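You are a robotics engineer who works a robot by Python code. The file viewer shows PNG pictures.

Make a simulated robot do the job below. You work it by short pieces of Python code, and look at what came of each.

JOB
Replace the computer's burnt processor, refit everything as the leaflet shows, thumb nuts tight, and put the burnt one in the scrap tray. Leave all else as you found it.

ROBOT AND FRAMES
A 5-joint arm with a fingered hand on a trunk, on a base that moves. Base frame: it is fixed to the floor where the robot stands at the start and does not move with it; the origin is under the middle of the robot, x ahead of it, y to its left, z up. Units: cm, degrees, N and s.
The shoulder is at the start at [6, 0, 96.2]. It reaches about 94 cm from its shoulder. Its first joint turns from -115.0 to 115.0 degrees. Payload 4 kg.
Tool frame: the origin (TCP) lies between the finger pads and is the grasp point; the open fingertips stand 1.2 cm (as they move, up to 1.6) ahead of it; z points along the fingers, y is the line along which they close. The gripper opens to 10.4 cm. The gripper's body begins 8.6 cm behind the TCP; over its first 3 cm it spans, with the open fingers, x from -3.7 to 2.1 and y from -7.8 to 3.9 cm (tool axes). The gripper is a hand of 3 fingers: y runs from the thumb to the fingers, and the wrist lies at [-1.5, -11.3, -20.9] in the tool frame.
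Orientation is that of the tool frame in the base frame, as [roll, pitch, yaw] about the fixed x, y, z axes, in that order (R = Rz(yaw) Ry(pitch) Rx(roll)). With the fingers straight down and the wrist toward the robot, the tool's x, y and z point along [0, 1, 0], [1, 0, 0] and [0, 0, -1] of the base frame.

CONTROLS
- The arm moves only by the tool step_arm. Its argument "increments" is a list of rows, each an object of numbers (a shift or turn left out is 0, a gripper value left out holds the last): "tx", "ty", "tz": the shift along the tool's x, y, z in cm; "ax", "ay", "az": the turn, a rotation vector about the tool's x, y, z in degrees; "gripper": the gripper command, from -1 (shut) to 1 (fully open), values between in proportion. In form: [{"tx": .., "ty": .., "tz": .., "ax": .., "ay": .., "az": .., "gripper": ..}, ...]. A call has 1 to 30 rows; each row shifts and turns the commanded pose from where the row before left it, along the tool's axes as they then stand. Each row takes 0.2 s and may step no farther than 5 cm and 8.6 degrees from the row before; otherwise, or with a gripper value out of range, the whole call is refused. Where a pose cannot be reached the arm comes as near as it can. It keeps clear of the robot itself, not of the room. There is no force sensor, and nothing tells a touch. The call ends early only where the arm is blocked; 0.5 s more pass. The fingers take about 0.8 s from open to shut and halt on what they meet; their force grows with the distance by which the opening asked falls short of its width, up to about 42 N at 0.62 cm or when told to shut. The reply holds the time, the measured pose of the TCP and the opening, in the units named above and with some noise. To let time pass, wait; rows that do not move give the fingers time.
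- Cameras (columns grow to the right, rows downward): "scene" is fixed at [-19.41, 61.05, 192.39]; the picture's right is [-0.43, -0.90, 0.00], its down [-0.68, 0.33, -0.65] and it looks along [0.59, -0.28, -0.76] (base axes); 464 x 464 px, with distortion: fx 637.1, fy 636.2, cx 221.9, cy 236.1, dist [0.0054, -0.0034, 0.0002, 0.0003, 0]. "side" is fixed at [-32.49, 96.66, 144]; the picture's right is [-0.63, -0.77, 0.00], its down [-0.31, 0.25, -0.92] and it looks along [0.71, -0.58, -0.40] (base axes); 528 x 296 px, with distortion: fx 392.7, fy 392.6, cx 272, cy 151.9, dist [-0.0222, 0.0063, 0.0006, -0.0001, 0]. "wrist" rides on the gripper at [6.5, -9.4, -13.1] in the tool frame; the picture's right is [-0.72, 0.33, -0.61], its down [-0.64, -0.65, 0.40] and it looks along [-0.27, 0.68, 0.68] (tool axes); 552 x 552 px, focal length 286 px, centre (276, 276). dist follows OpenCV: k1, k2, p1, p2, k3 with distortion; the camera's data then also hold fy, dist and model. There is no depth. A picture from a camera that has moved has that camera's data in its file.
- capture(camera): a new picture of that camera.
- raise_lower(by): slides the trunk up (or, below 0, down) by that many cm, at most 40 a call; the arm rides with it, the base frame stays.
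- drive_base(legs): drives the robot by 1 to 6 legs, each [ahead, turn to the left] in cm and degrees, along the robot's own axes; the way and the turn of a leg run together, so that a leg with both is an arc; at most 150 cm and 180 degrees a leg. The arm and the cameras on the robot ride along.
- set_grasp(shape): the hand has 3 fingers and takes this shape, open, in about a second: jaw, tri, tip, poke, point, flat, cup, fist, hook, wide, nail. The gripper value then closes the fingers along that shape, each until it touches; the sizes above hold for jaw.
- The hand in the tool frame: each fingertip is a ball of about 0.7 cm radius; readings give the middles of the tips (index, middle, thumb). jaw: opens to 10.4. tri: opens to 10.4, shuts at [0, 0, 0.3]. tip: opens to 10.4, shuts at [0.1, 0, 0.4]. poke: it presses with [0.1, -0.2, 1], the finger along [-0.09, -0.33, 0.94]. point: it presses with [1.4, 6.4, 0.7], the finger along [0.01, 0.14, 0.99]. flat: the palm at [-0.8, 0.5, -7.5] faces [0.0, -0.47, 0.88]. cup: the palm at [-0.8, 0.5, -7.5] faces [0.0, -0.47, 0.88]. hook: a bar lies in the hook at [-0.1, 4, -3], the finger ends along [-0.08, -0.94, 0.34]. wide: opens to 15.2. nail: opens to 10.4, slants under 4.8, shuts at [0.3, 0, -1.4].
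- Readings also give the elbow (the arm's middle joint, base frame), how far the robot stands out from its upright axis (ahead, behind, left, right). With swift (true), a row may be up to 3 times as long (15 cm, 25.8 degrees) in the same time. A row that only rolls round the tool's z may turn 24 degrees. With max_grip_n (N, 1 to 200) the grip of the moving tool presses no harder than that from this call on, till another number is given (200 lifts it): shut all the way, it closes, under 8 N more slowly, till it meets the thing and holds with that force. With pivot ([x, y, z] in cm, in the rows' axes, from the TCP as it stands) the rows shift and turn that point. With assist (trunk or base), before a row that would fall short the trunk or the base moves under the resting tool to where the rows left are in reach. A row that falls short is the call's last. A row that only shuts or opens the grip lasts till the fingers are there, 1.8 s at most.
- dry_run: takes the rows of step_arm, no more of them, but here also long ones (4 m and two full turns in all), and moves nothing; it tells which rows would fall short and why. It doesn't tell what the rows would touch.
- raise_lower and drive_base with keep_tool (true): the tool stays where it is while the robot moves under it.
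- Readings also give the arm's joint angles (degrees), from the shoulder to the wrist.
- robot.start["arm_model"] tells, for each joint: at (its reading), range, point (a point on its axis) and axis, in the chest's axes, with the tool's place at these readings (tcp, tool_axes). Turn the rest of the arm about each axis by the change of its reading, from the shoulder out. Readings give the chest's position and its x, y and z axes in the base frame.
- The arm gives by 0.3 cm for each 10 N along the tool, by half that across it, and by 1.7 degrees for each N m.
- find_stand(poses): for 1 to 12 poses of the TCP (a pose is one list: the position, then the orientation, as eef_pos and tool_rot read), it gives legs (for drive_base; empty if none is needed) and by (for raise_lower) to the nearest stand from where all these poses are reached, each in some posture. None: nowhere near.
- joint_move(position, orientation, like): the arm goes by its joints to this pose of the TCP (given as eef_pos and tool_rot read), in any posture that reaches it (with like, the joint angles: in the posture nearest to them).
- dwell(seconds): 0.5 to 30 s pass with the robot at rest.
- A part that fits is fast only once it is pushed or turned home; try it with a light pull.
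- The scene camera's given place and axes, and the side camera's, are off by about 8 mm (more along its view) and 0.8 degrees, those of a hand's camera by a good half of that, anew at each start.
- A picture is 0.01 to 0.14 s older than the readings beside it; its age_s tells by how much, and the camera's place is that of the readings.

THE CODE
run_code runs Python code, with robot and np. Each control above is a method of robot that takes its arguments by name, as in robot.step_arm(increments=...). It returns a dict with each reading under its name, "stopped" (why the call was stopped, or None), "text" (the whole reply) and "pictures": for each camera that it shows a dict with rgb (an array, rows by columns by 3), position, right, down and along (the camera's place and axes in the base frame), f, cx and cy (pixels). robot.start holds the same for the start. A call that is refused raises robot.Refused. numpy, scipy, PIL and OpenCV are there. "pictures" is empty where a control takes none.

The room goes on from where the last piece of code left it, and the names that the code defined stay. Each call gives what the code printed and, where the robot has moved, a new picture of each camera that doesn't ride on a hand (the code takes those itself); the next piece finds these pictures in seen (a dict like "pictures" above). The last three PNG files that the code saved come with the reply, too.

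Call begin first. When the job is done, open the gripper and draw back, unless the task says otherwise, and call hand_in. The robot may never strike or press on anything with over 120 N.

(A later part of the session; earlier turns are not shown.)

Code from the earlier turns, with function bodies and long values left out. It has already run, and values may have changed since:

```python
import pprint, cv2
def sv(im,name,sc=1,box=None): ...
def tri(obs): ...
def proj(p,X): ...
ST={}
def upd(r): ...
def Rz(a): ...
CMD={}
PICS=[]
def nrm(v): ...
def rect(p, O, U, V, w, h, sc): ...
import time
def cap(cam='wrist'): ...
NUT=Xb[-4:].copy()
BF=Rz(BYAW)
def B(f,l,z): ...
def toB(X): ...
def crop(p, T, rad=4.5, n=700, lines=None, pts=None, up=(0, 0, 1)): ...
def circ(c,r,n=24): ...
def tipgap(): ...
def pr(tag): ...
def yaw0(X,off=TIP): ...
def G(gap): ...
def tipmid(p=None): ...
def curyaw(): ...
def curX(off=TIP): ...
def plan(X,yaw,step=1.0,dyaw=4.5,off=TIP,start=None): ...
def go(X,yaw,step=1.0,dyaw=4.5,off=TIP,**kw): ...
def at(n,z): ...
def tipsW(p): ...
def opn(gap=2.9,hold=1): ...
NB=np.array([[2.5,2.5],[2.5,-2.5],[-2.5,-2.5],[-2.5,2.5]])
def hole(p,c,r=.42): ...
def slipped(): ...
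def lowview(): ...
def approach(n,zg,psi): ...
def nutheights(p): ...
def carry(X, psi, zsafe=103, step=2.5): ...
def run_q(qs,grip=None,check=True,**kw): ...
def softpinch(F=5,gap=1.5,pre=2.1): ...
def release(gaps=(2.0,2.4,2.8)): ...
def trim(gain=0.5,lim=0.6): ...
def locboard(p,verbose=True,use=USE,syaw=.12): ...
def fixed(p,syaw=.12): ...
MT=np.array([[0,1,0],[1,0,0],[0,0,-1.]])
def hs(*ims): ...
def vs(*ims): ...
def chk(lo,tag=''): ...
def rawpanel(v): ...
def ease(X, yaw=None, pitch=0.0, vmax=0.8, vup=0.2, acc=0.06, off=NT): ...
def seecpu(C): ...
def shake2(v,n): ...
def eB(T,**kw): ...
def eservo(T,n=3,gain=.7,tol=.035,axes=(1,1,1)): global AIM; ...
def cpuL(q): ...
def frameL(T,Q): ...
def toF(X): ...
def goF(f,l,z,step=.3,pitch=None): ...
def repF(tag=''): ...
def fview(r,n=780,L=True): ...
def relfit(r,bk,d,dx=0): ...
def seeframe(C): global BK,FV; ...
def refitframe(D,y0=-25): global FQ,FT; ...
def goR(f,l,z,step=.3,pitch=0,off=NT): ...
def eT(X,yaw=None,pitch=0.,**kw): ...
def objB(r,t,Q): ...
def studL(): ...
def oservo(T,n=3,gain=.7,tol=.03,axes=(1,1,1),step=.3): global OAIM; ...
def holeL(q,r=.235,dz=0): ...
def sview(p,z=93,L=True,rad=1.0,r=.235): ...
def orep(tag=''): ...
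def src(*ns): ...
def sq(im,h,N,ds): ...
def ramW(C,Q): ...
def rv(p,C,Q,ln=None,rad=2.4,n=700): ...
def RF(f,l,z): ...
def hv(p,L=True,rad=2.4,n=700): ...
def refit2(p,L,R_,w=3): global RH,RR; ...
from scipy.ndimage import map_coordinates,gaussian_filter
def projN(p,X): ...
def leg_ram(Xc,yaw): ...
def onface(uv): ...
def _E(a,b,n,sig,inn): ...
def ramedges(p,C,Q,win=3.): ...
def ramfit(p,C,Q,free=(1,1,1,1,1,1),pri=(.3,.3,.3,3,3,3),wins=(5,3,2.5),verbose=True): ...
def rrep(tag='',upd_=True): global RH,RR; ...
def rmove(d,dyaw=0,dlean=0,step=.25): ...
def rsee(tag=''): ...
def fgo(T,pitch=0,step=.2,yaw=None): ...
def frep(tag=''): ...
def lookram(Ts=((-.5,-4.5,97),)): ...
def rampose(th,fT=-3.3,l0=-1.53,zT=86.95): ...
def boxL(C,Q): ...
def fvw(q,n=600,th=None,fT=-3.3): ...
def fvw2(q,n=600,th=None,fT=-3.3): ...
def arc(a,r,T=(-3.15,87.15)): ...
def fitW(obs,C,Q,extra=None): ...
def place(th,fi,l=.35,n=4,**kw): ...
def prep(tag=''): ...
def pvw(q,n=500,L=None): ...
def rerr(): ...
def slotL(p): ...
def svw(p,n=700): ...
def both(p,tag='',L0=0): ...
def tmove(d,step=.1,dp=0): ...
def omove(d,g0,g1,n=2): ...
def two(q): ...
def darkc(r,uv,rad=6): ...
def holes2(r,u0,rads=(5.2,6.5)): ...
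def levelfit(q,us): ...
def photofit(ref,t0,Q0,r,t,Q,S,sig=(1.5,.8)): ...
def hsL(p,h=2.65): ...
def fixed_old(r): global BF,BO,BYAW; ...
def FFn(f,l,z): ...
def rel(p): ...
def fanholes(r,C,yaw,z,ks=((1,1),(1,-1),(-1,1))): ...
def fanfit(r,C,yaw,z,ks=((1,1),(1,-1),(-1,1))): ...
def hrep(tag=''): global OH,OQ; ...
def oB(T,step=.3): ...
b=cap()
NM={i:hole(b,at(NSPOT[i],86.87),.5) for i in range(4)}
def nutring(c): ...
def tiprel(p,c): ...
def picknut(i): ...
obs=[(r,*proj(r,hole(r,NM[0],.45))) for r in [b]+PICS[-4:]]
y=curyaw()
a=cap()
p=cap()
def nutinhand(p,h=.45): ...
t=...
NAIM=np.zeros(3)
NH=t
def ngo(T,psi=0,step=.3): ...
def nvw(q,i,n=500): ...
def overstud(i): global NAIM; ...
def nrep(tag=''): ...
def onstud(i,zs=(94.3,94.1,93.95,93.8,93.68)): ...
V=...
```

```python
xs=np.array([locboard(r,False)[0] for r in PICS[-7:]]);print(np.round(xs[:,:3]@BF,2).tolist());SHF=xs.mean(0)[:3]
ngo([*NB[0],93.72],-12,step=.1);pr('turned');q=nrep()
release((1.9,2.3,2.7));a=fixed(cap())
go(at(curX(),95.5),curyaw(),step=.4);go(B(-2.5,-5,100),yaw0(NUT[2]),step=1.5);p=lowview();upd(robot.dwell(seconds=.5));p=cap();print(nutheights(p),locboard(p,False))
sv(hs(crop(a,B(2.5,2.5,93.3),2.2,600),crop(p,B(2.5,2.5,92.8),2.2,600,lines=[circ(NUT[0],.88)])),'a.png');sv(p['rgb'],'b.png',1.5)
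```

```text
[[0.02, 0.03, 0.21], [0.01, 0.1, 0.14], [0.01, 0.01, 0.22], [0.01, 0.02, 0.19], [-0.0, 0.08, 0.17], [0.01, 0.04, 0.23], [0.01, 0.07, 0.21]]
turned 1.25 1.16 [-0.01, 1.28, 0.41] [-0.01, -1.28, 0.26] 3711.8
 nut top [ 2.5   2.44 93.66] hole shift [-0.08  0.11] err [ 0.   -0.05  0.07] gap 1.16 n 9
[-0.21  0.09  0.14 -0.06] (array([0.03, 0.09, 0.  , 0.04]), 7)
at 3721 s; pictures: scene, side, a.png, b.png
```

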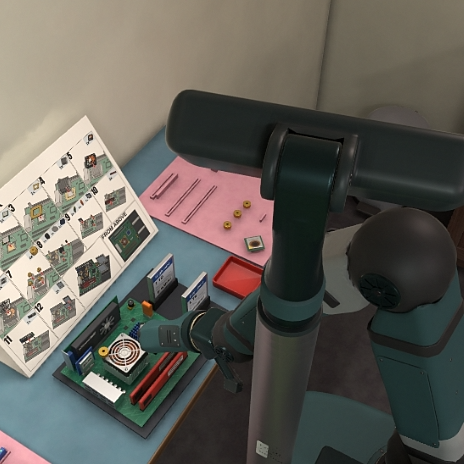

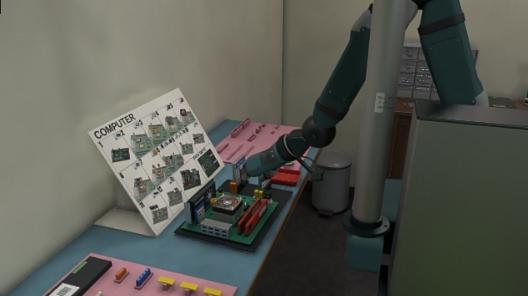

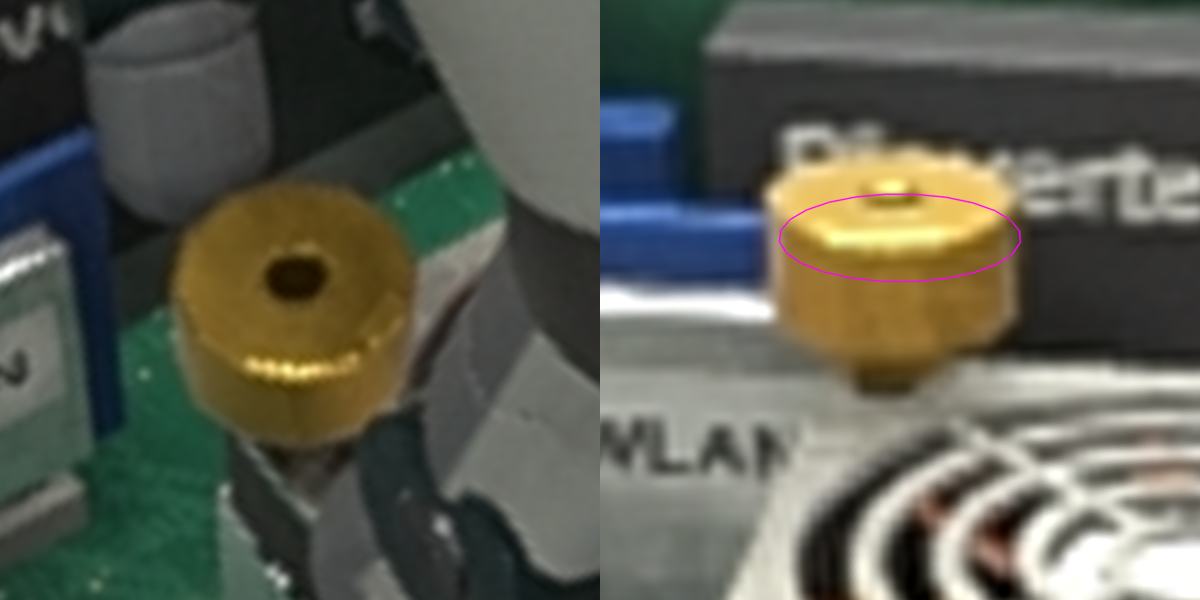

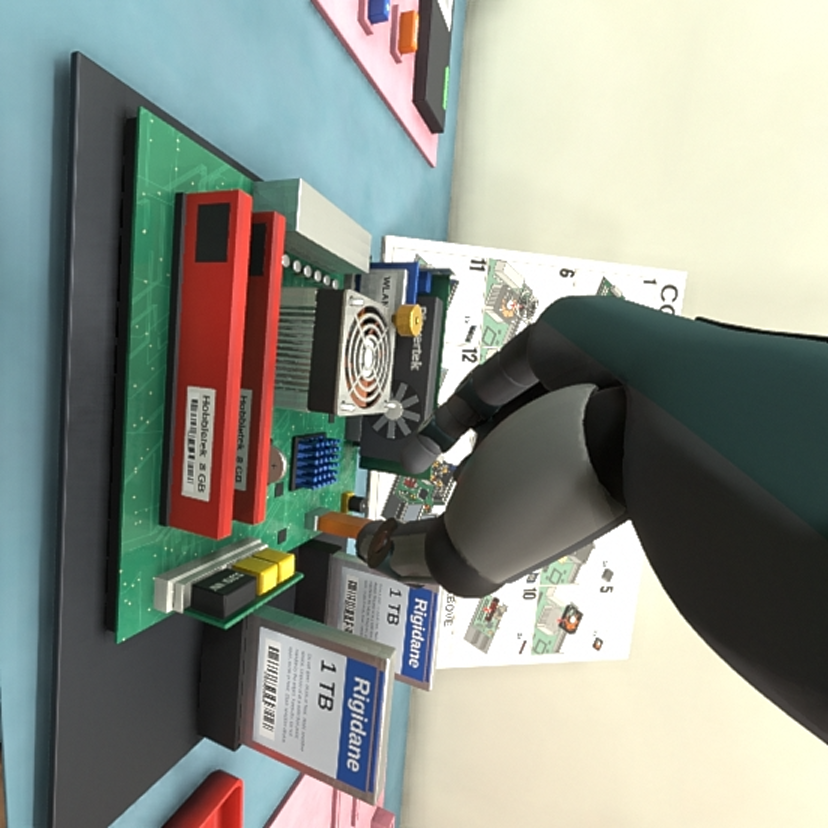

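```python
TIGHT={i:0 for i in range(4)};SLOG={i:[] for i in range(4)}
def tstroke(i,n,zg,a=30,b=-30,F=8,gap=1.4,dz=-.04):
    y0=yaw0(n);go(at(n,zg),y0+a,dyaw=6,check=False);p,dp=trim(0.4)
    run_q(plan(at(n,zg),y0+a)*2,grip=G(2.1),check=False,max_grip_n=F)
    upd(robot.step_arm(increments=[{'gripper':G(gap)},{},{}]))
    for k in range(4):
        if tipgap()>gap-.45:break
        upd(robot.dwell(seconds=.5))
    if slipped(): pr('SLIP at close');raise RuntimeError('slip')
    t0=np.array(ST['fingertips']);g=tipgap();p0=cap()
    go(at(n,zg+dz),y0+b,dyaw=5.5,check=False)
    if slipped(): pr('SLIP in stroke');raise RuntimeError('slip')
    t1=np.array(ST['fingertips']);p1=cap();e=(tipmid(p1)-at(n,zg+dz))@BF;TIGHT[i]+=a-b
    print(TIGHT[i],'gap',g,tipgap(),'dx',round(t0[0,0]-t0[2,0],2),round(t1[0,0]-t1[2,0],2),'e',e);opn(2.7);SLOG[i].append((p0,p1));return p1
def lowcheck(ids=(0,)):
    go(at(curX(),95.7),curyaw(),step=.6);go(B(-2.5,-5,100),yaw0(NUT[2]),step=1.5);lowview();upd(robot.dwell(seconds=.5));p=cap();lowcheck.p=p
    return hs(*[lowcrop(p,i) for i in ids])
def lowcrop(p,i,n=380): return crop(p,B(*NB[i],92.7),1.5,n,lines=[circ(NUT[i],.88)])
LOW0=p
go(B(-2.5,-5,100),yaw0(NUT[2]),step=1.5)
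n0=NUT[0]+np.r_[SHF[:2],0];approach(n0,93.35,20)
for k in range(3): tstroke(0,n0,93.35,20,-20,F=6,gap=1.45,dz=-.1)
for k in range(4): tstroke(0,n0,93.33,30,-30,F=8,gap=1.45,dz=-.08)
im=lowcheck();sv(hs(lowcrop(LOW0,0),im),'a.png',1.5)
```

```text
40 gap 1.55 1.57 dx 0.1 -0.07 e [0.08 0.05 0.1 ]
80 gap 1.36 1.36 dx 0.1 0.02 e [0.1  0.1  0.14]
120 gap 1.28 1.28 dx 0.06 0.06 e [-0.02  0.04  0.2 ]
180 gap 1.2 1.27 dx 0.08 0.06 e [ 0.05 -0.    0.15]
240 gap 1.36 1.33 dx 0.14 -0.01 e [0.08 0.04 0.21]
300 gap 1.39 1.24 dx 0.06 -0.13 e [0.01 0.01 0.04]
360 gap 1.39 1.47 dx -0.08 -0.18 e [-0.01  0.01  0.09]
at 3793 s; pictures: scene, side, a.png
```

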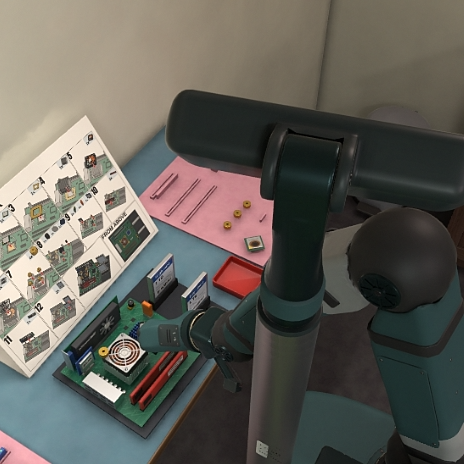

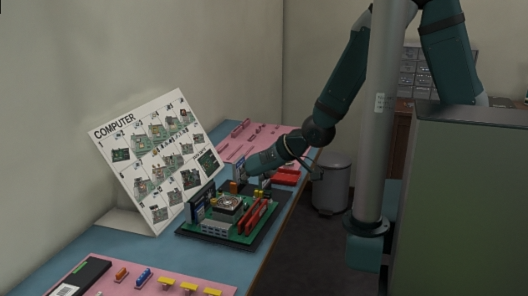

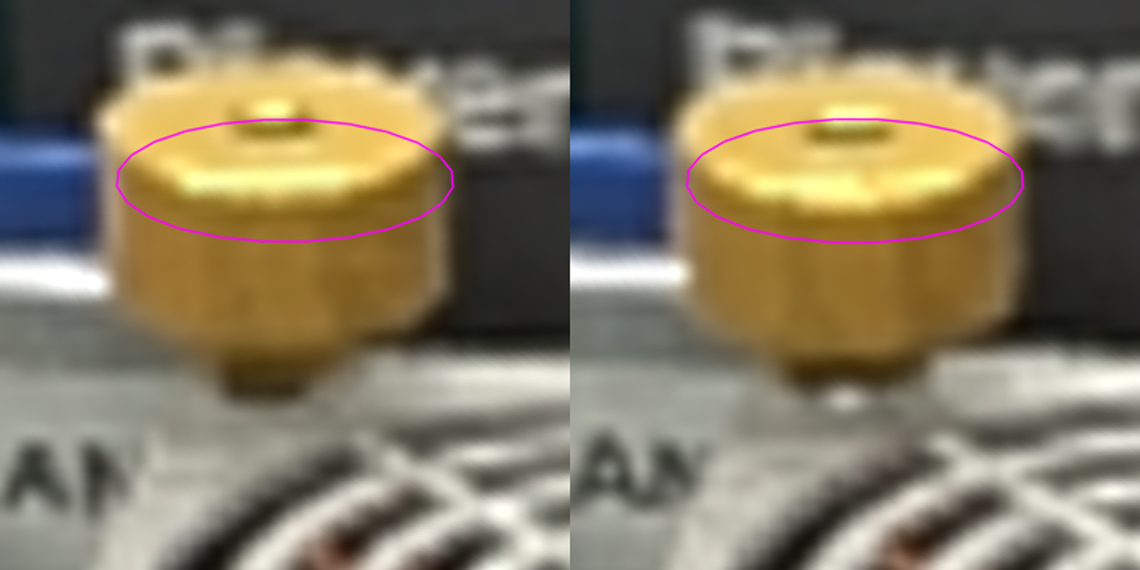

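```python
LOW1=lowcheck.p
go(B(-2.5,-5,100),yaw0(NUT[2]),step=1.5);approach(n0,93.3,33)
for k in range(11): tstroke(0,n0,93.3-.013*k,33,-33,F=8,gap=1.4,dz=-.03)
im=lowcheck();LOW2=lowcheck.p
old=[i for i,r in enumerate(PICS[:420]) if np.linalg.norm(r['position']-LOW0['position'])<3.5 and r['along']@LOW0['along']>.99];print(old)
sv(vs(hs(lowcrop(LOW0,0),lowcrop(LOW1,0),im),hs(*[crop(PICS[k],B(0,0,92.5),4.5,380) for k in old[:3]])),'a.png',1.2)
```

```text
426 gap 1.38 1.34 dx -0.03 -0.1 e [0.04 0.02 0.23]
492 gap 1.26 1.51 dx 0.01 0.15 e [ 0.09 -0.02  0.16]
558 gap 1.37 1.42 dx 0.15 0.05 e [0.11 0.05 0.04]
624 gap 1.35 1.46 dx -0.04 0.06 e [0.05 0.   0.13]
690 gap 1.27 1.33 dx -0.22 -0.22 e [ 0.08 -0.1   0.23]
756 gap 1.35 1.63 dx 0.13 -0.01 e [ 0.05 -0.06  0.17]
822 gap 1.54 1.4 dx 0.19 -0.09 e [ 0.09 -0.02  0.15]
888 gap 1.59 1.37 dx 0.07 0.11 e [-0.03  0.03  0.07]
954 gap 1.52 1.47 dx 0.04 -0.02 e [0.01 0.04 0.11]
1020 gap 1.26 1.29 dx 0.03 -0.03 e [-0.02 -0.11  0.28]
1086 gap 1.54 1.54 dx 0.01 0.03 e [ 0.04 -0.07  0.05]
[92, 118, 141, 169, 202, 236, 237, 311, 360, 406]
at 3909 s; pictures: scene, side, a.png
```

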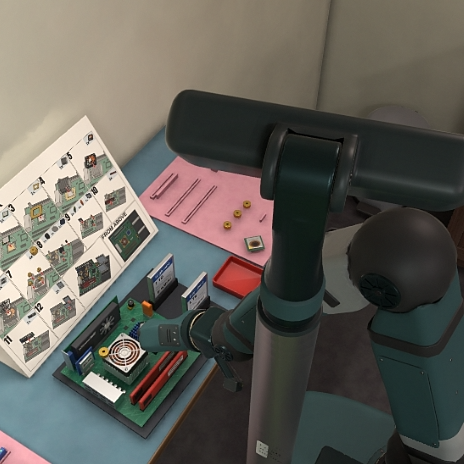

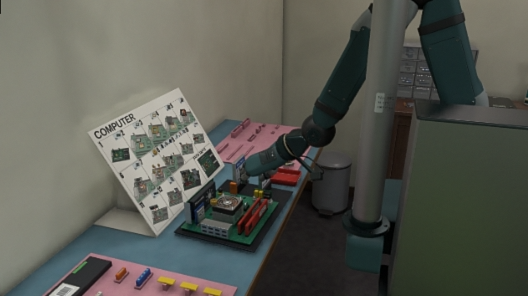

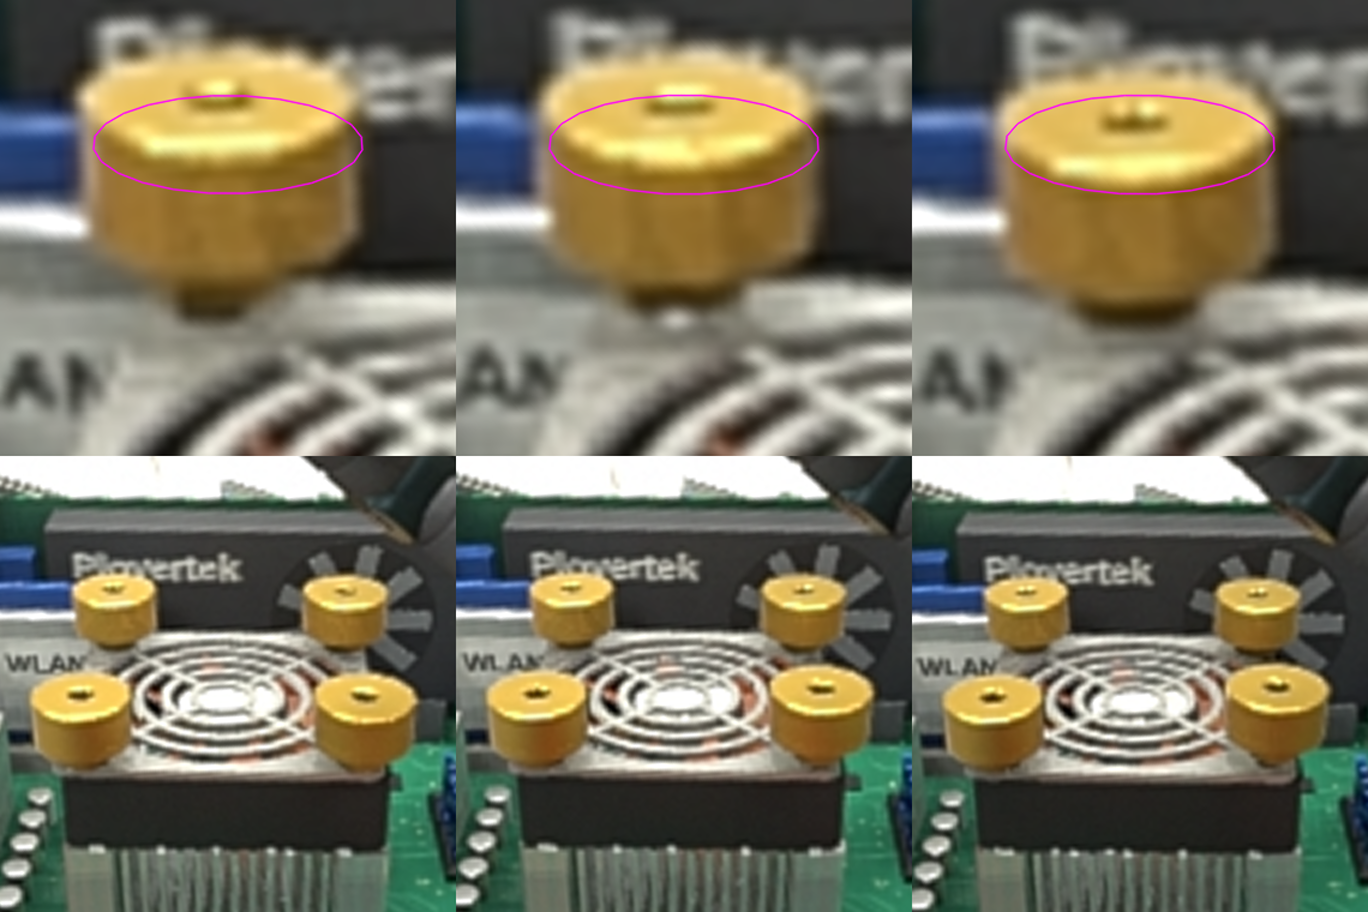

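```python
def _sub(cc):
    _,mx,_,(u,v)=cv2.minMaxLoc(cc)
    def pk(a,b,c): return .5*(a-c)/(a-2*b+c+1e-9)
    du=pk(*cc[v,u-1:u+2]) if 0<u<cc.shape[1]-1 else 0;dv=pk(*cc[v-1:v+2,u]) if 0<v<cc.shape[0]-1 else 0
    return u+du,v+dv,mx
def gray(im): return im.astype(np.float32).mean(2)
def lowreg(p,T,rad,tw,th,m):
    # shift (3D, across the view) that brings the patch at T onto the reference picture
    n=int(rad*2*60);A=gray(crop(LOW0,T,rad,n));T2=T.copy()
    for k in range(2):
        Bm=gray(crop(p,T2,rad,n));c=n//2;w=int(tw*60);h=int(th*60);mm=int(m*60)
        u,v,mx=_sub(cv2.matchTemplate(Bm[c-h-mm:c+h+mm,c-w-mm:c+w+mm],A[c-h:c+h,c-w:c+w],cv2.TM_CCOEFF_NORMED))
        d=nrm(T2-p['position']);U=nrm(np.cross(d,[0,0,1]));Vv=np.cross(d,U);T2=T2+U*(u-mm)/60+Vv*(v-mm)/60
    return T2-T,mx
def nuth(p,ids=(0,1,2,3)):
    d0,mx=lowreg(p,B(0,0,91.85),4,1.6,.75,1.6);out=[]
    for i in ids:
        f,l=NB[i];T=B(f*.8,0,91.85);n=300
        A=gray(crop(LOW0,T,2.5,n));Bm=gray(crop(p,T+d0,2.5,n));y0,y1=(135,175) if f>0 else (125,185)
        u,v,m2=_sub(cv2.matchTemplate(Bm[y0-10:y1+10,75:225],A[y0:y1,85:215],cv2.TM_CCOEFF_NORMED));dv=(v-10)/60
        im=crop(p,B(f,l,92.9)+d0,1.5,300).astype(np.float32);Y=.5*(im[...,0]+im[...,1])-im[...,2]
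        cx=int(round((np.clip(Y[110:170]-30,0,30).sum(0)*np.arange(300)).sum()/(np.clip(Y[110:170]-30,0,30).sum()+1e-6)));cx=int(np.clip(cx,100,200))
        pr_=Y[:,cx-45:cx+45].mean(1);top=np.median(pr_[140:175]);k=np.argmax(pr_>top*.5);yt=k-1+(top*.5-pr_[k-1])/(pr_[k]-pr_[k-1]+1e-9)
        out.append(((150-yt)/100+dv)/.93 if top>30 else np.nan)
    return np.array(out)
for k in old[:-1]: print(k,nuth(PICS[k]))
for r in(LOW0,LOW1,LOW2): print(nuth(r,(0,)))
```

```text
92 [0.84 0.82 1.6  0.86]
118 [0.84 0.82 1.6  0.88]
141 [0.83 0.82 1.6  0.88]
169 [0.78 0.77 1.58 1.57]
202 [0.81 0.77 1.57 1.56]
236 [0.75 1.   1.57  nan]
237 [0.76 1.   1.57  nan]
311 [0.93  nan 1.04  nan]
360 [1.06  nan 0.96  nan]
[1.07]
[1.03]
[0.93]
at 3909 s; pictures: none, as the robot has not moved
```

```python
def more(i,n,z0,z1,k,F=9,gap=1.38):
    go(B(-2.5,-5,100),yaw0(NUT[2]),step=1.5);approach(n,z0,33)
    for j in range(k): tstroke(i,n,z0+(z1-z0)*j/max(1,k-1),33,-33,F=F,gap=gap,dz=-.02)
    im=lowcheck((i,));print('gauge',nuth(lowcheck.p,(i,)));return im
t_=time.time();im=more(0,n0,93.15,93.05,12);print(time.time()-t_)
sv(hs(lowcrop(LOW2,0),im),'a.png',1.2)
```

```text
1152 gap 1.32 1.4 dx -0.02 -0.03 e [ 0.02 -0.03  0.11]
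1218 gap 1.65 1.45 dx 0.21 0.11 e [ 0.07 -0.05  0.08]
1284 gap 1.28 1.3 dx 0.2 -0.03 e [0.1  0.04 0.12]
1350 gap 1.47 1.31 dx 0.01 -0.05 e [0.07 0.04 0.08]
1416 gap 1.44 1.3 dx 0.06 0.09 e [0.04 0.   0.09]
1482 gap 1.4 1.52 dx 0.16 -0.01 e [ 0.05 -0.09 -0.01]
1548 gap 1.31 1.26 dx 0.04 -0.18 e [ 0.06 -0.08  0.12]
1614 gap 1.56 1.35 dx -0.16 0.07 e [ 0.08 -0.08  0.12]
1680 gap 1.41 1.36 dx 0.03 0.01 e [ 0.12 -0.02  0.12]
1746 gap 1.29 1.24 dx 0.11 0.15 e [0.08 0.01 0.1 ]
1812 gap 1.29 1.28 dx 0.0 0.11 e [ 0.09 -0.05  0.13]
1878 gap 1.49 1.27 dx 0.0 0.05 e [ 0.06 -0.04  0.16]
gauge [0.86]
194.06088018417358
at 4037 s; pictures: scene, side, a.png
```

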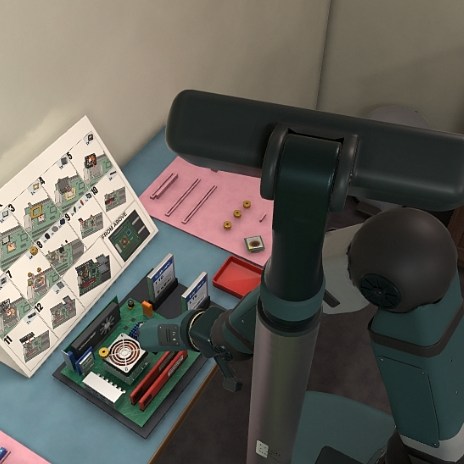

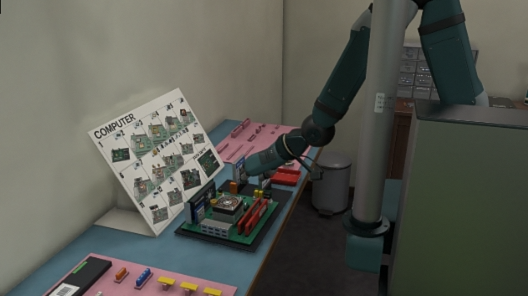

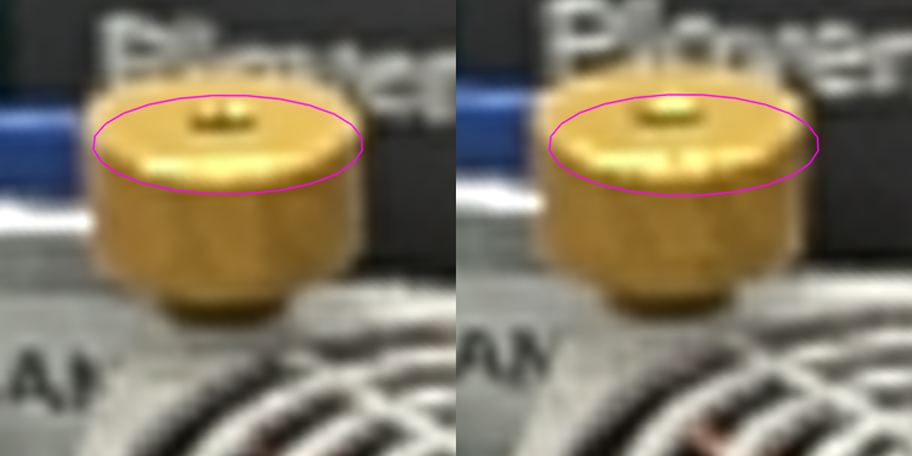

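```python
def enh(im,k=3):
    g=im.astype(np.float32)[...,:2].mean(2);a=g-cv2.GaussianBlur(g,(0,0),25);return np.repeat(np.clip(128+k*a,0,255).astype(np.uint8)[...,None],3,2)
rows=[]
for which in(0,1):
    ims=[crop(s[which],at(n0,93.3),1.4,240) for s in SLOG[0][-6:]];rows+=[hs(*ims),hs(*[enh(x,4) for x in ims])]
sv(vs(*rows),'a.png')
```

```text
at 4037 s; pictures: a.png
```

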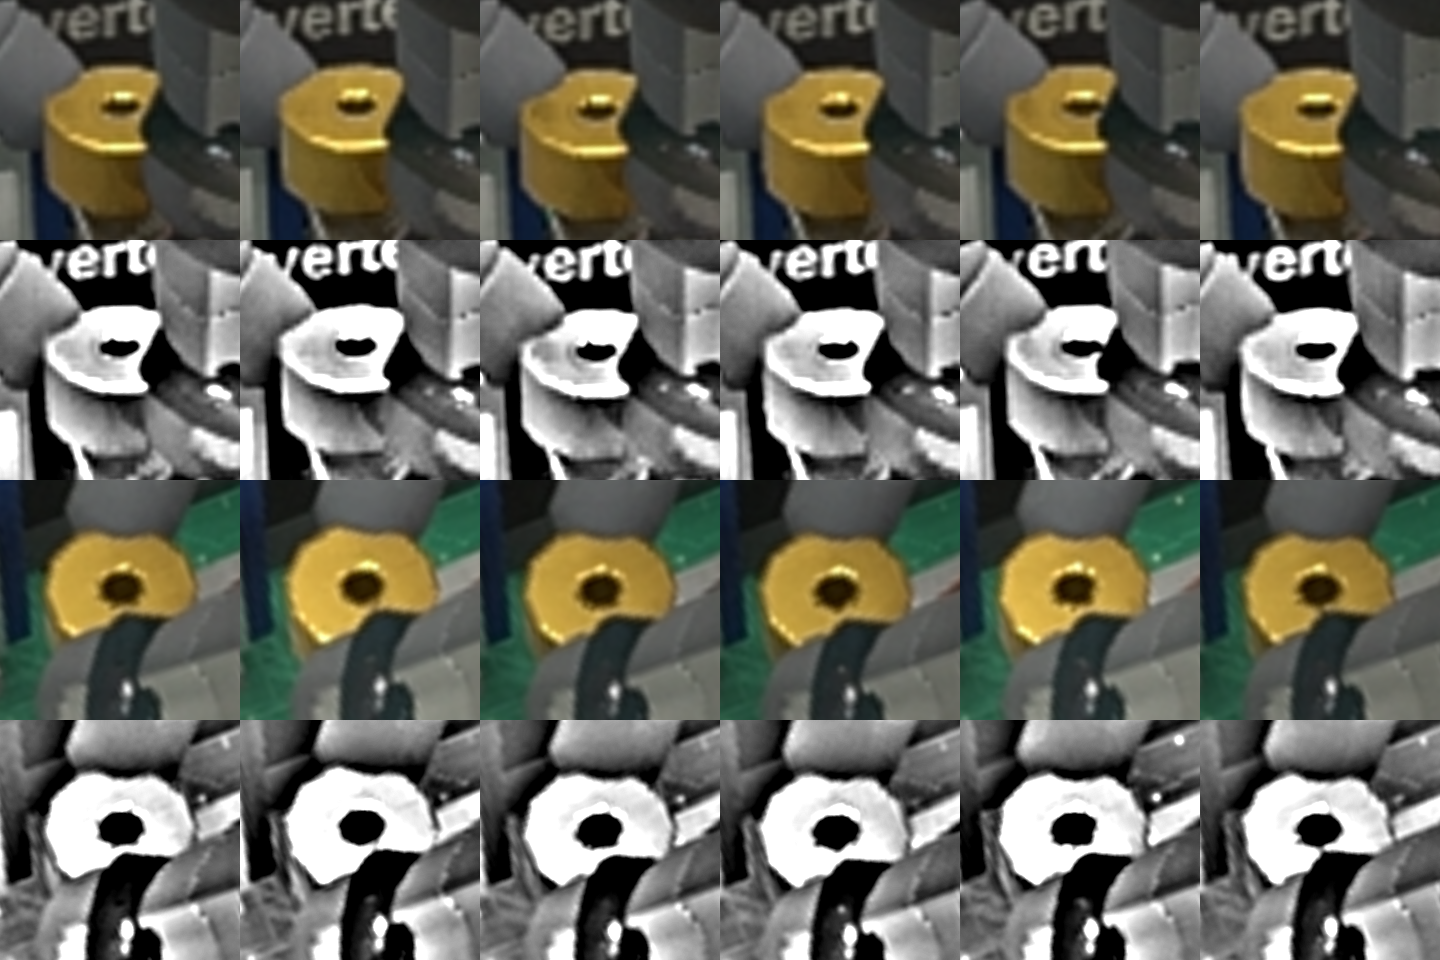

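```python
from scipy.ndimage import gaussian_filter1d
def nutphase(p,n,ztop,show=False):
    c=hole(p,at(n,ztop),.36);f=p['rgb'].astype(float);L=f[...,0]+f[...,1]-1.2*f[...,2];ph=np.radians(np.arange(0,360,2.));rs=np.arange(.62,1.15,.01)
    P=c+np.stack([np.outer(np.cos(ph),rs),np.outer(np.sin(ph),rs),np.zeros((len(ph),len(rs)))],2);uv=proj(p,P.reshape(-1,3))
    prof=map_coordinates(L,uv.T[::-1],order=3).reshape(len(ph),-1);g=-gaussian_filter1d(prof,3,axis=1,order=1,mode='nearest');j=g.argmax(1);r=rs[j];w=g.max(1)
    v=c-p['position'];az=np.arctan2(v[1],v[0]);ok=(np.cos(ph-az)>-.35)&(abs(r-.87)<.1)&(w>np.percentile(w,30))
    for t,ex in zip(tipsW(p)[::2],(36,55)):
        d=t-c
        if np.hypot(*d[:2])<1.75 and d[2]<.5: ok&=np.cos(ph-np.arctan2(d[1],d[0]))<np.cos(np.radians(ex))
    rr=np.where(ok,r,0);sm=gaussian_filter1d(rr,6,mode='wrap')/(gaussian_filter1d(ok*1.,6,mode='wrap')+1e-6);e=np.clip(r-sm,-.04,.04)*ok
    zc=(e*np.exp(12j*ph)).sum()/max(1,ok.sum());return round(float(np.degrees(np.angle(zc))/12%30),1),round(float(2*abs(zc)),3),int(ok.sum())
print([nutphase(s[1],n0,93.6) for s in SLOG[0][-12:]])
def pstroke(i,n,zg,ztop,F=10,gap=1.35,a=33,bs=(-3,-13,-23,-33)):
    y0=yaw0(n);go(at(n,zg),y0+a,dyaw=6,check=False);trim(0.4)
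    run_q(plan(at(n,zg),y0+a)*2,grip=G(2.1),check=False,max_grip_n=F);upd(robot.step_arm(increments=[{'gripper':G(gap)},{},{}]))
    for k in range(4):
        if tipgap()>gap-.45:break
        upd(robot.dwell(seconds=.5))
    if slipped(): pr('SLIP at close');raise RuntimeError('slip')
    out=[];ps=[]
    for b_ in bs:
        go(at(n,zg),y0+b_,dyaw=5.5,check=False)
        if slipped(): pr('SLIP in stroke');raise RuntimeError('slip')
        p=cap();t1=np.array(ST['fingertips']);ps.append(p);out.append((b_,nutphase(p,n,ztop),round(float(t1[0,0]-t1[2,0]),2),float(tipgap())))
    TIGHT[i]+=a-bs[-1];opn(2.7);print(TIGHT[i],out);pstroke.ps=ps;return out
go(B(-2.5,-5,100),yaw0(NUT[2]),step=1.5);approach(n0,93.05,33)
for k in range(2): pstroke(0,n0,93.05,93.58)
sv(hs(*[rect(p,at(n0,93.58)+[1.3,1.3,0],np.array([0,-1.,0]),np.array([-1.,0,0]),2.6,2.6,140) for p in pstroke.ps]),'a.png')
```

```text
[(7.1, 0.011, 62), (29.2, 0.013, 56), (5.2, 0.009, 67), (29.7, 0.012, 54), (3.7, 0.01, 64), (0.9, 0.01, 49), (4.5, 0.011, 69), (27.2, 0.012, 64), (4.3, 0.01, 67), (29.4, 0.01, 60), (12.0, 0.008, 67), (24.0, 0.012, 68)]
1944 [(-3, (16.2, 0.01, 53), 0.18, 1.32), (-13, (5.5, 0.013, 50), 0.09, 1.45), (-23, (28.9, 0.017, 55), 0.09, 1.45), (-33, (23.0, 0.011, 56), -0.07, 1.45)]
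2010 [(-3, (26.3, 0.006, 45), 0.08, 1.21), (-13, (18.1, 0.003, 53), 0.08, 1.21), (-23, (9.3, 0.009, 57), 0.08, 1.21), (-33, (29.6, 0.007, 68), -0.16, 1.3)]
at 4064 s; pictures: scene, side, a.png
```

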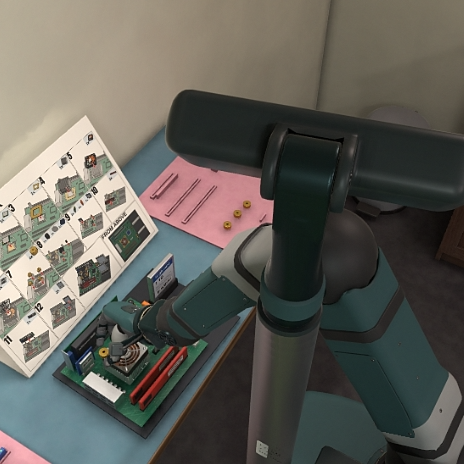

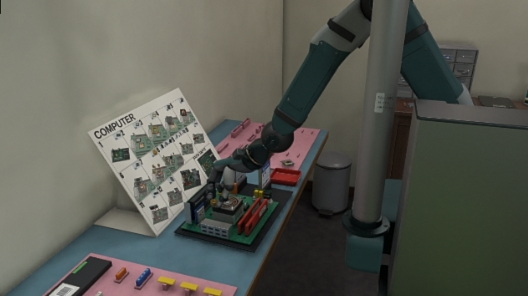

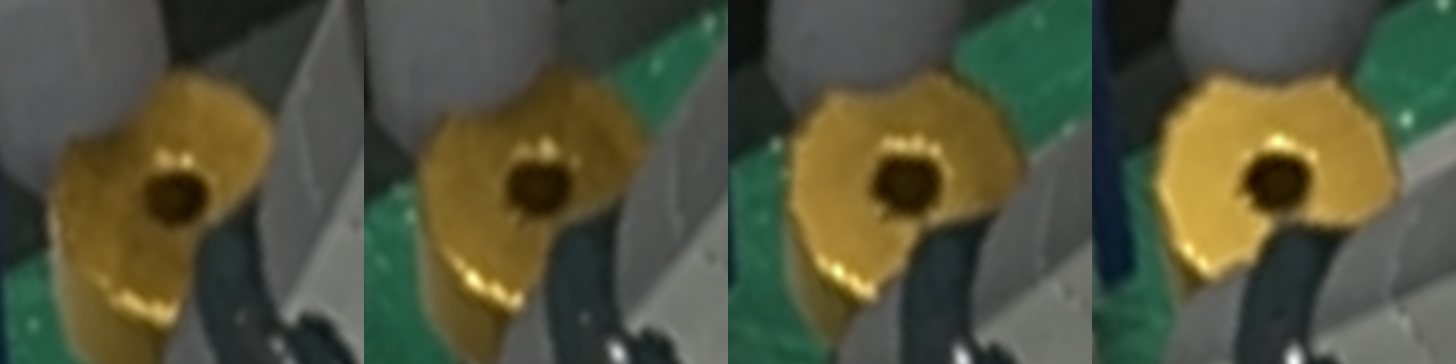

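```python
def follow(out):
    ph=[o[1][0] for o in out];d=[((a_-b_+8)%30)-8 for a_,b_ in zip(ph,ph[1:])];return sum(d)
def until_stall(i,n,zg,ztop,kmax,F=10,gap=1.35):
    for k in range(kmax):
        out=pstroke(i,n,zg,ztop,F,gap,bs=(-13,-23,-33));fl=follow(out)
        if fl<9: print('stall?',fl);return True
    return False
print(until_stall(0,n0,93.05,93.55,12))
im=lowcheck((0,));print('gauge',nuth(lowcheck.p,(0,)));sv(hs(lowcrop(LOW2,0),im),'a.png',1.2)
```

```text
2076 [(-13, (4.8, 0.002, 57), 0.22, 1.38), (-23, (29.6, 0.014, 59), 0.22, 1.38), (-33, (17.8, 0.009, 65), 0.05, 1.4)]
2142 [(-13, (29.0, 0.028, 20), 0.07, 1.22), (-23, (17.4, 0.007, 41), 0.13, 1.22), (-33, (24.7, 0.003, 62), 0.18, 1.19)]
stall? 4.300000000000001
True
gauge [0.77]
at 4093 s; pictures: scene, side, a.png
```

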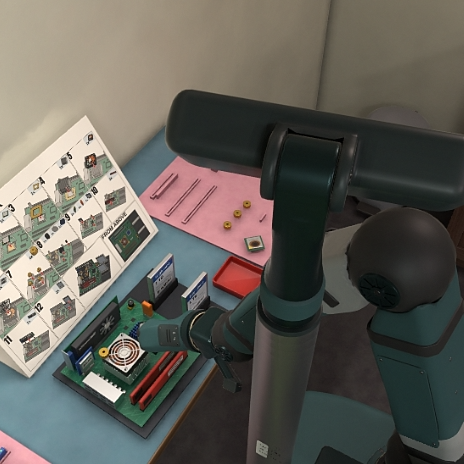

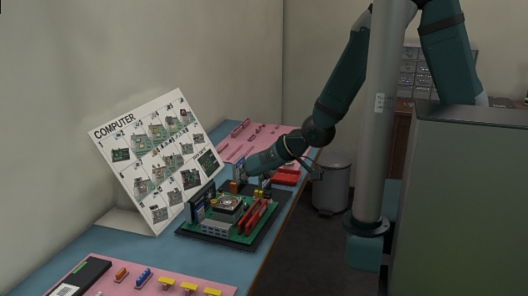

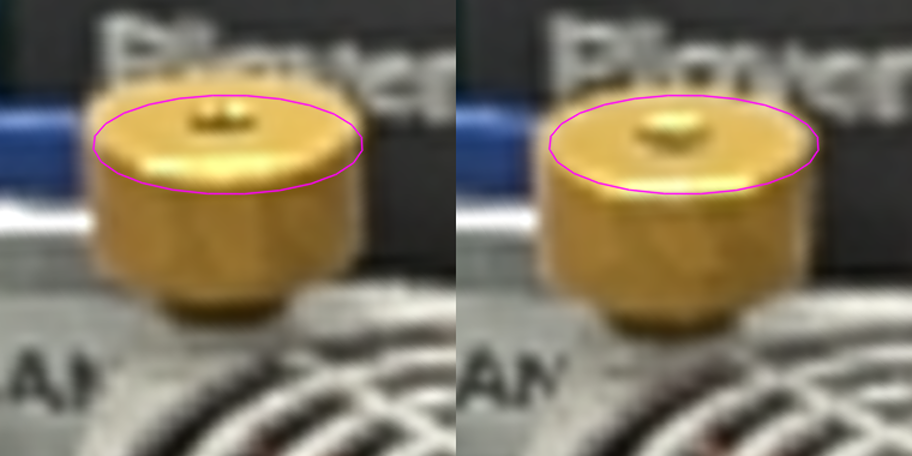

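```python
def phopen(n,ztop,k=2):
    zs=[];ps=[]
    for j in range(k):
        p=cap();a_,amp,m=nutphase(p,n,ztop);zs.append(amp*np.exp(1j*np.radians(12*a_)));ps.append(p)
    z=np.mean(zs);return round(float(np.degrees(np.angle(z))/12%30),1),round(float(abs(z)),3),ps[-1]
def fstroke(i,n,zg,ztop,F=10,gap=1.35,a=17,b=-33):
    y0=yaw0(n);go(at(n,zg),y0+a,dyaw=6,check=False);trim(0.4)
    run_q(plan(at(n,zg),y0+a)*2,grip=G(2.1),check=False,max_grip_n=F);upd(robot.step_arm(increments=[{'gripper':G(gap)},{},{}]))
    for k in range(4):
        if tipgap()>gap-.45:break
        upd(robot.dwell(seconds=.5))
    if slipped(): pr('SLIP at close');raise RuntimeError('slip')
    t0=np.array(ST['fingertips']);g=tipgap();tr=[]
    for b_ in np.linspace(a,b,4)[1:]:
        go(at(n,zg),y0+b_,dyaw=4.5,check=False);t1=np.array(ST['fingertips']);tr.append((round(float(t1[0,0]-t1[2,0]),2),float(tipgap())))
        if slipped(): pr('SLIP in stroke');opn(2.7);raise RuntimeError('slip')
    p1=cap();e=(tipmid(p1)-at(n,zg))@BF;TIGHT[i]+=a-b;opn(2.9,2);ph,amp,p=phopen(n,ztop)
    print(TIGHT[i],'phase',ph,amp,'gap0',g,'dx0',round(t0[0,0]-t0[2,0],2),tr,'e',e);return ph,p
def topn(p,n,z,N=280): return rect(p,at(n,z)+[1.2,1.2,0],np.array([0,-1.,0]),np.array([-1.,0,0]),2.4,2.4,N/2.4)
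go(B(-2.5,-5,100),yaw0(NUT[2]),step=1.5);approach(n0,93.05,-33);opn(2.9,2);ph,amp,p=phopen(n0,93.5);print(ph,amp);V=[p]
for k in range(4): V.append(fstroke(0,n0,93.05,93.5)[1])
sv(hs(*[topn(p,n0,93.5) for p in V]),'a.png')
```

```text
13.0 0.009
2192 phase 6.3 0.013 gap0 0.99 dx0 0.01 [(0.27, 0.96), (-0.04, 0.99), (0.16, 1.16)] e [0.06 0.02 0.15]
2242 phase 9.4 0.01 gap0 1.37 dx0 0.14 [(0.25, 1.23), (0.22, 1.18), (0.09, 1.29)] e [ 0.08 -0.03  0.08]
2292 phase 5.8 0.011 gap0 1.3 dx0 0.0 [(0.25, 1.27), (0.23, 1.29), (0.27, 1.23)] e [-0.02 -0.01  0.15]
2342 phase 5.0 0.013 gap0 1.26 dx0 0.1 [(0.06, 1.22), (0.02, 1.4), (0.05, 1.41)] e [ 0.04 -0.03  0.11]
at 4141 s; pictures: scene, side, a.png
```

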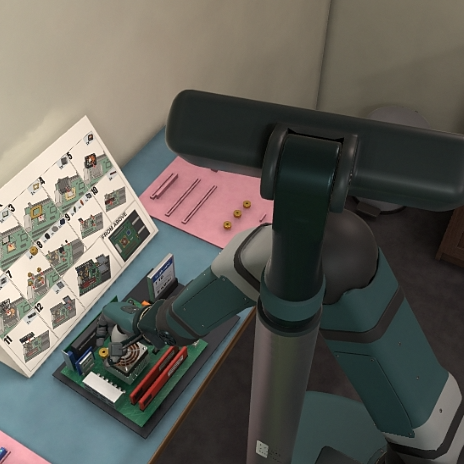

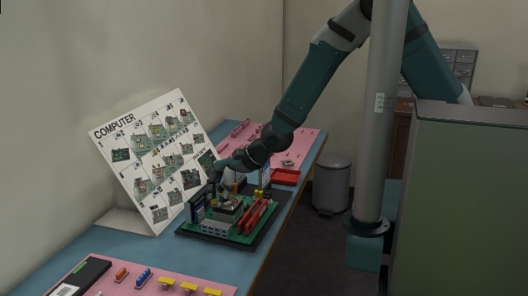

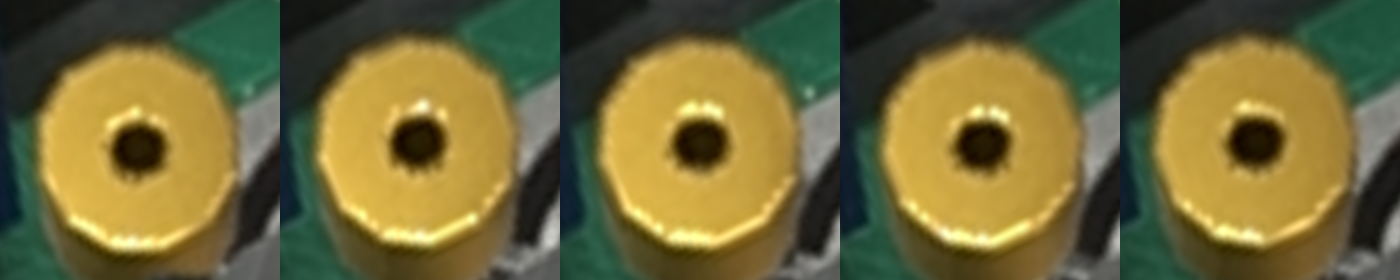

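```python
def fstroke(i,n,zg,ztop,F=10,gap=1.35,a=17,b=-33):
    y0=yaw0(n);go(at(n,zg),y0+a,dyaw=6,check=False);trim(0.4)
    run_q(plan(at(n,zg),y0+a)*2,grip=G(2.1),check=False,max_grip_n=F);upd(robot.step_arm(increments=[{'gripper':G(gap)},{},{}]))
    for k in range(4):
        if tipgap()>gap-.45:break
        upd(robot.dwell(seconds=.5))
    if slipped(): pr('SLIP at close');opn(2.7);raise RuntimeError('slip')
    t0=np.array(ST['fingertips']);g=tipgap();tr=[]
    for b_ in np.linspace(a,b,3)[1:]:
        go(at(n,zg),y0+b_,dyaw=4.5,check=False);t1=np.array(ST['fingertips']);tr.append((round(float(t1[0,0]-t1[2,0]),2),float(tipgap())))
        if slipped(): pr('SLIP in stroke');opn(2.7);raise RuntimeError('slip')
    TIGHT[i]+=a-b;opn(2.9,2)
    if b!=-33: go(at(n,zg),y0-33,check=False)
    ph,amp,p=phopen(n,ztop)
    print(TIGHT[i],'b',b,'phase',ph,amp,'gap0',g,'dx0',round(t0[0,0]-t0[2,0],2),tr);return ph,p
V=[]
for a_,b_ in[(32,-18),(17,-33),(32,-18),(17,-33)]: V.append(fstroke(0,n0,93.05,93.5,a=a_,b=b_)[1])
sv(hs(*[topn(p,n0,93.5,350) for p in V]),'a.png')
```

```text
2392 b -18 phase 5.0 0.009 gap0 1.24 dx0 0.19 [(0.0, 1.47), (-0.13, 1.45)]
2442 b -33 phase 1.7 0.015 gap0 1.19 dx0 0.1 [(0.08, 1.33), (0.13, 1.33)]
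2492 b -18 phase 12.5 0.01 gap0 1.31 dx0 0.01 [(-0.05, 1.31), (-0.04, 1.43)]
2542 b -33 phase 15.0 0.011 gap0 1.44 dx0 0.05 [(0.26, 1.42), (0.04, 1.25)]
at 4184 s; pictures: scene, side, a.png
```

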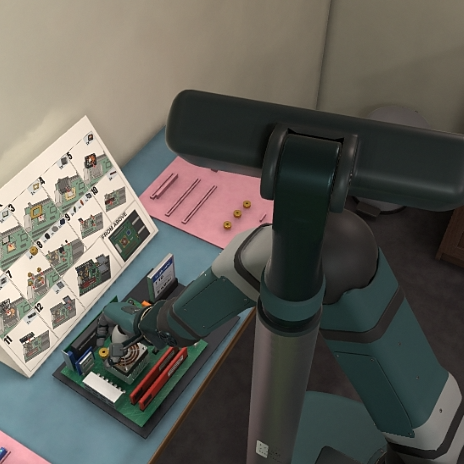

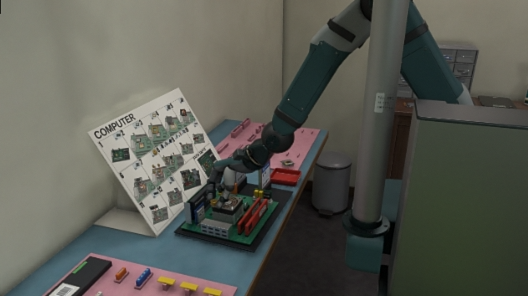

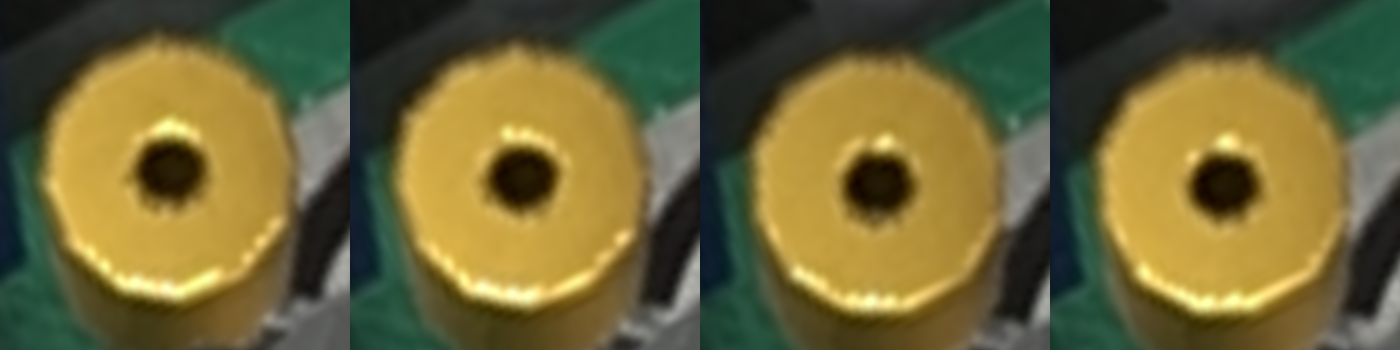

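```python
def watch(i,n,zg,ztop,F=10,gap=1.35,a=-5,bs=(-17,-23,-29,-35,-41)):
    y0=yaw0(n);go(at(n,zg),y0+a,dyaw=6,check=False);trim(0.4)
    run_q(plan(at(n,zg),y0+a)*2,grip=G(2.1),check=False,max_grip_n=F);upd(robot.step_arm(increments=[{'gripper':G(gap)},{},{}]));upd(robot.dwell(seconds=.6))
    if slipped(): pr('SLIP at close');opn(2.7);raise RuntimeError('slip')
    ps=[]
    for b_ in bs:
        go(at(n,zg),y0+b_,dyaw=3);t1=np.array(ST['fingertips'])
        if slipped(): pr('SLIP in stroke');opn(2.7);raise RuntimeError('slip')
        ph,amp,p=phopen(n,ztop);ps.append(p);print(b_,ph,amp,'dx',round(t1[0,0]-t1[2,0],2),tipgap())
    TIGHT[i]+=a-bs[-1];opn(2.9,2);ph,amp,p=phopen(n,ztop);print('open',ph,amp);ps.append(p);go(at(n,zg),y0-33)
    ims=[topn(p,hole(p,at(n,ztop),.36),ztop,460) for p in ps];return vs(hs(*ims[:3]),hs(*ims[3:]))
sv(watch(0,n0,93.05,93.5),'a.png')
```

```text
-17 10.2 0.017 dx 0.08 1.37
-23 0.4 0.006 dx 0.02 1.29
-29 2.2 0.007 dx 0.02 1.3
-35 15.8 0.009 dx 0.01 1.47
-41 14.9 0.009 dx 0.04 1.29
open 15.2 0.009
at 4196 s; pictures: scene, side, a.png
```

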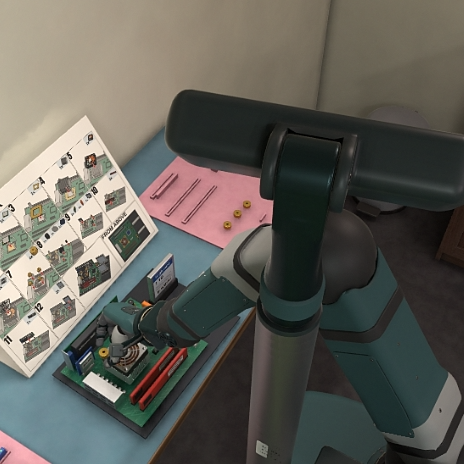

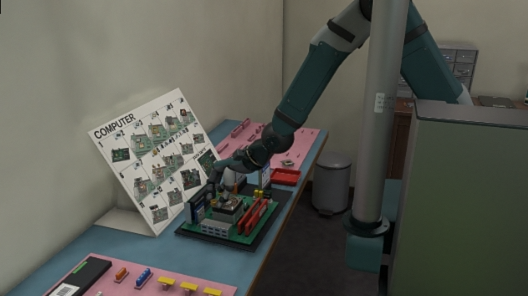

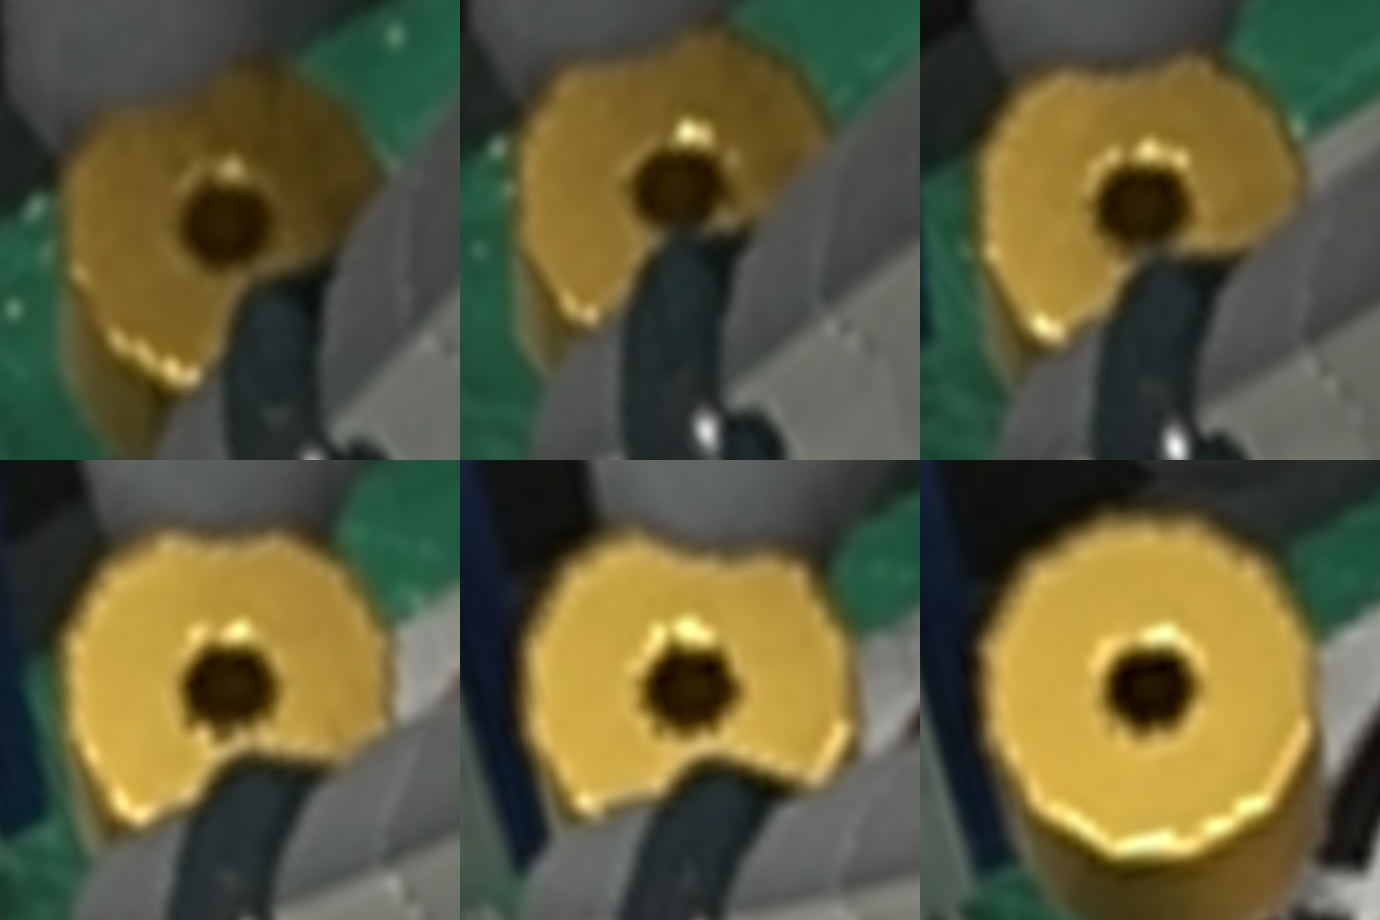

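```python
V=[];ph,amp,p=phopen(n0,93.5);print(ph,amp);V.append(p)
for k in range(3): V.append(fstroke(0,n0,93.05,93.5,a=-15,b=-33)[1])
sv(hs(*[topn(p,n0,93.5,350) for p in V]),'a.png')
```

```text
14.1 0.008
2596 b -33 phase 14.6 0.009 gap0 1.3 dx0 0.03 [(0.03, 1.3), (0.03, 1.3)]
2614 b -33 phase 13.8 0.011 gap0 1.56 dx0 0.1 [(0.12, 1.49), (-0.19, 1.65)]
2632 b -33 phase 14.1 0.009 gap0 1.41 dx0 0.08 [(0.1, 1.45), (0.06, 1.35)]
at 4217 s; pictures: scene, side, a.png
```

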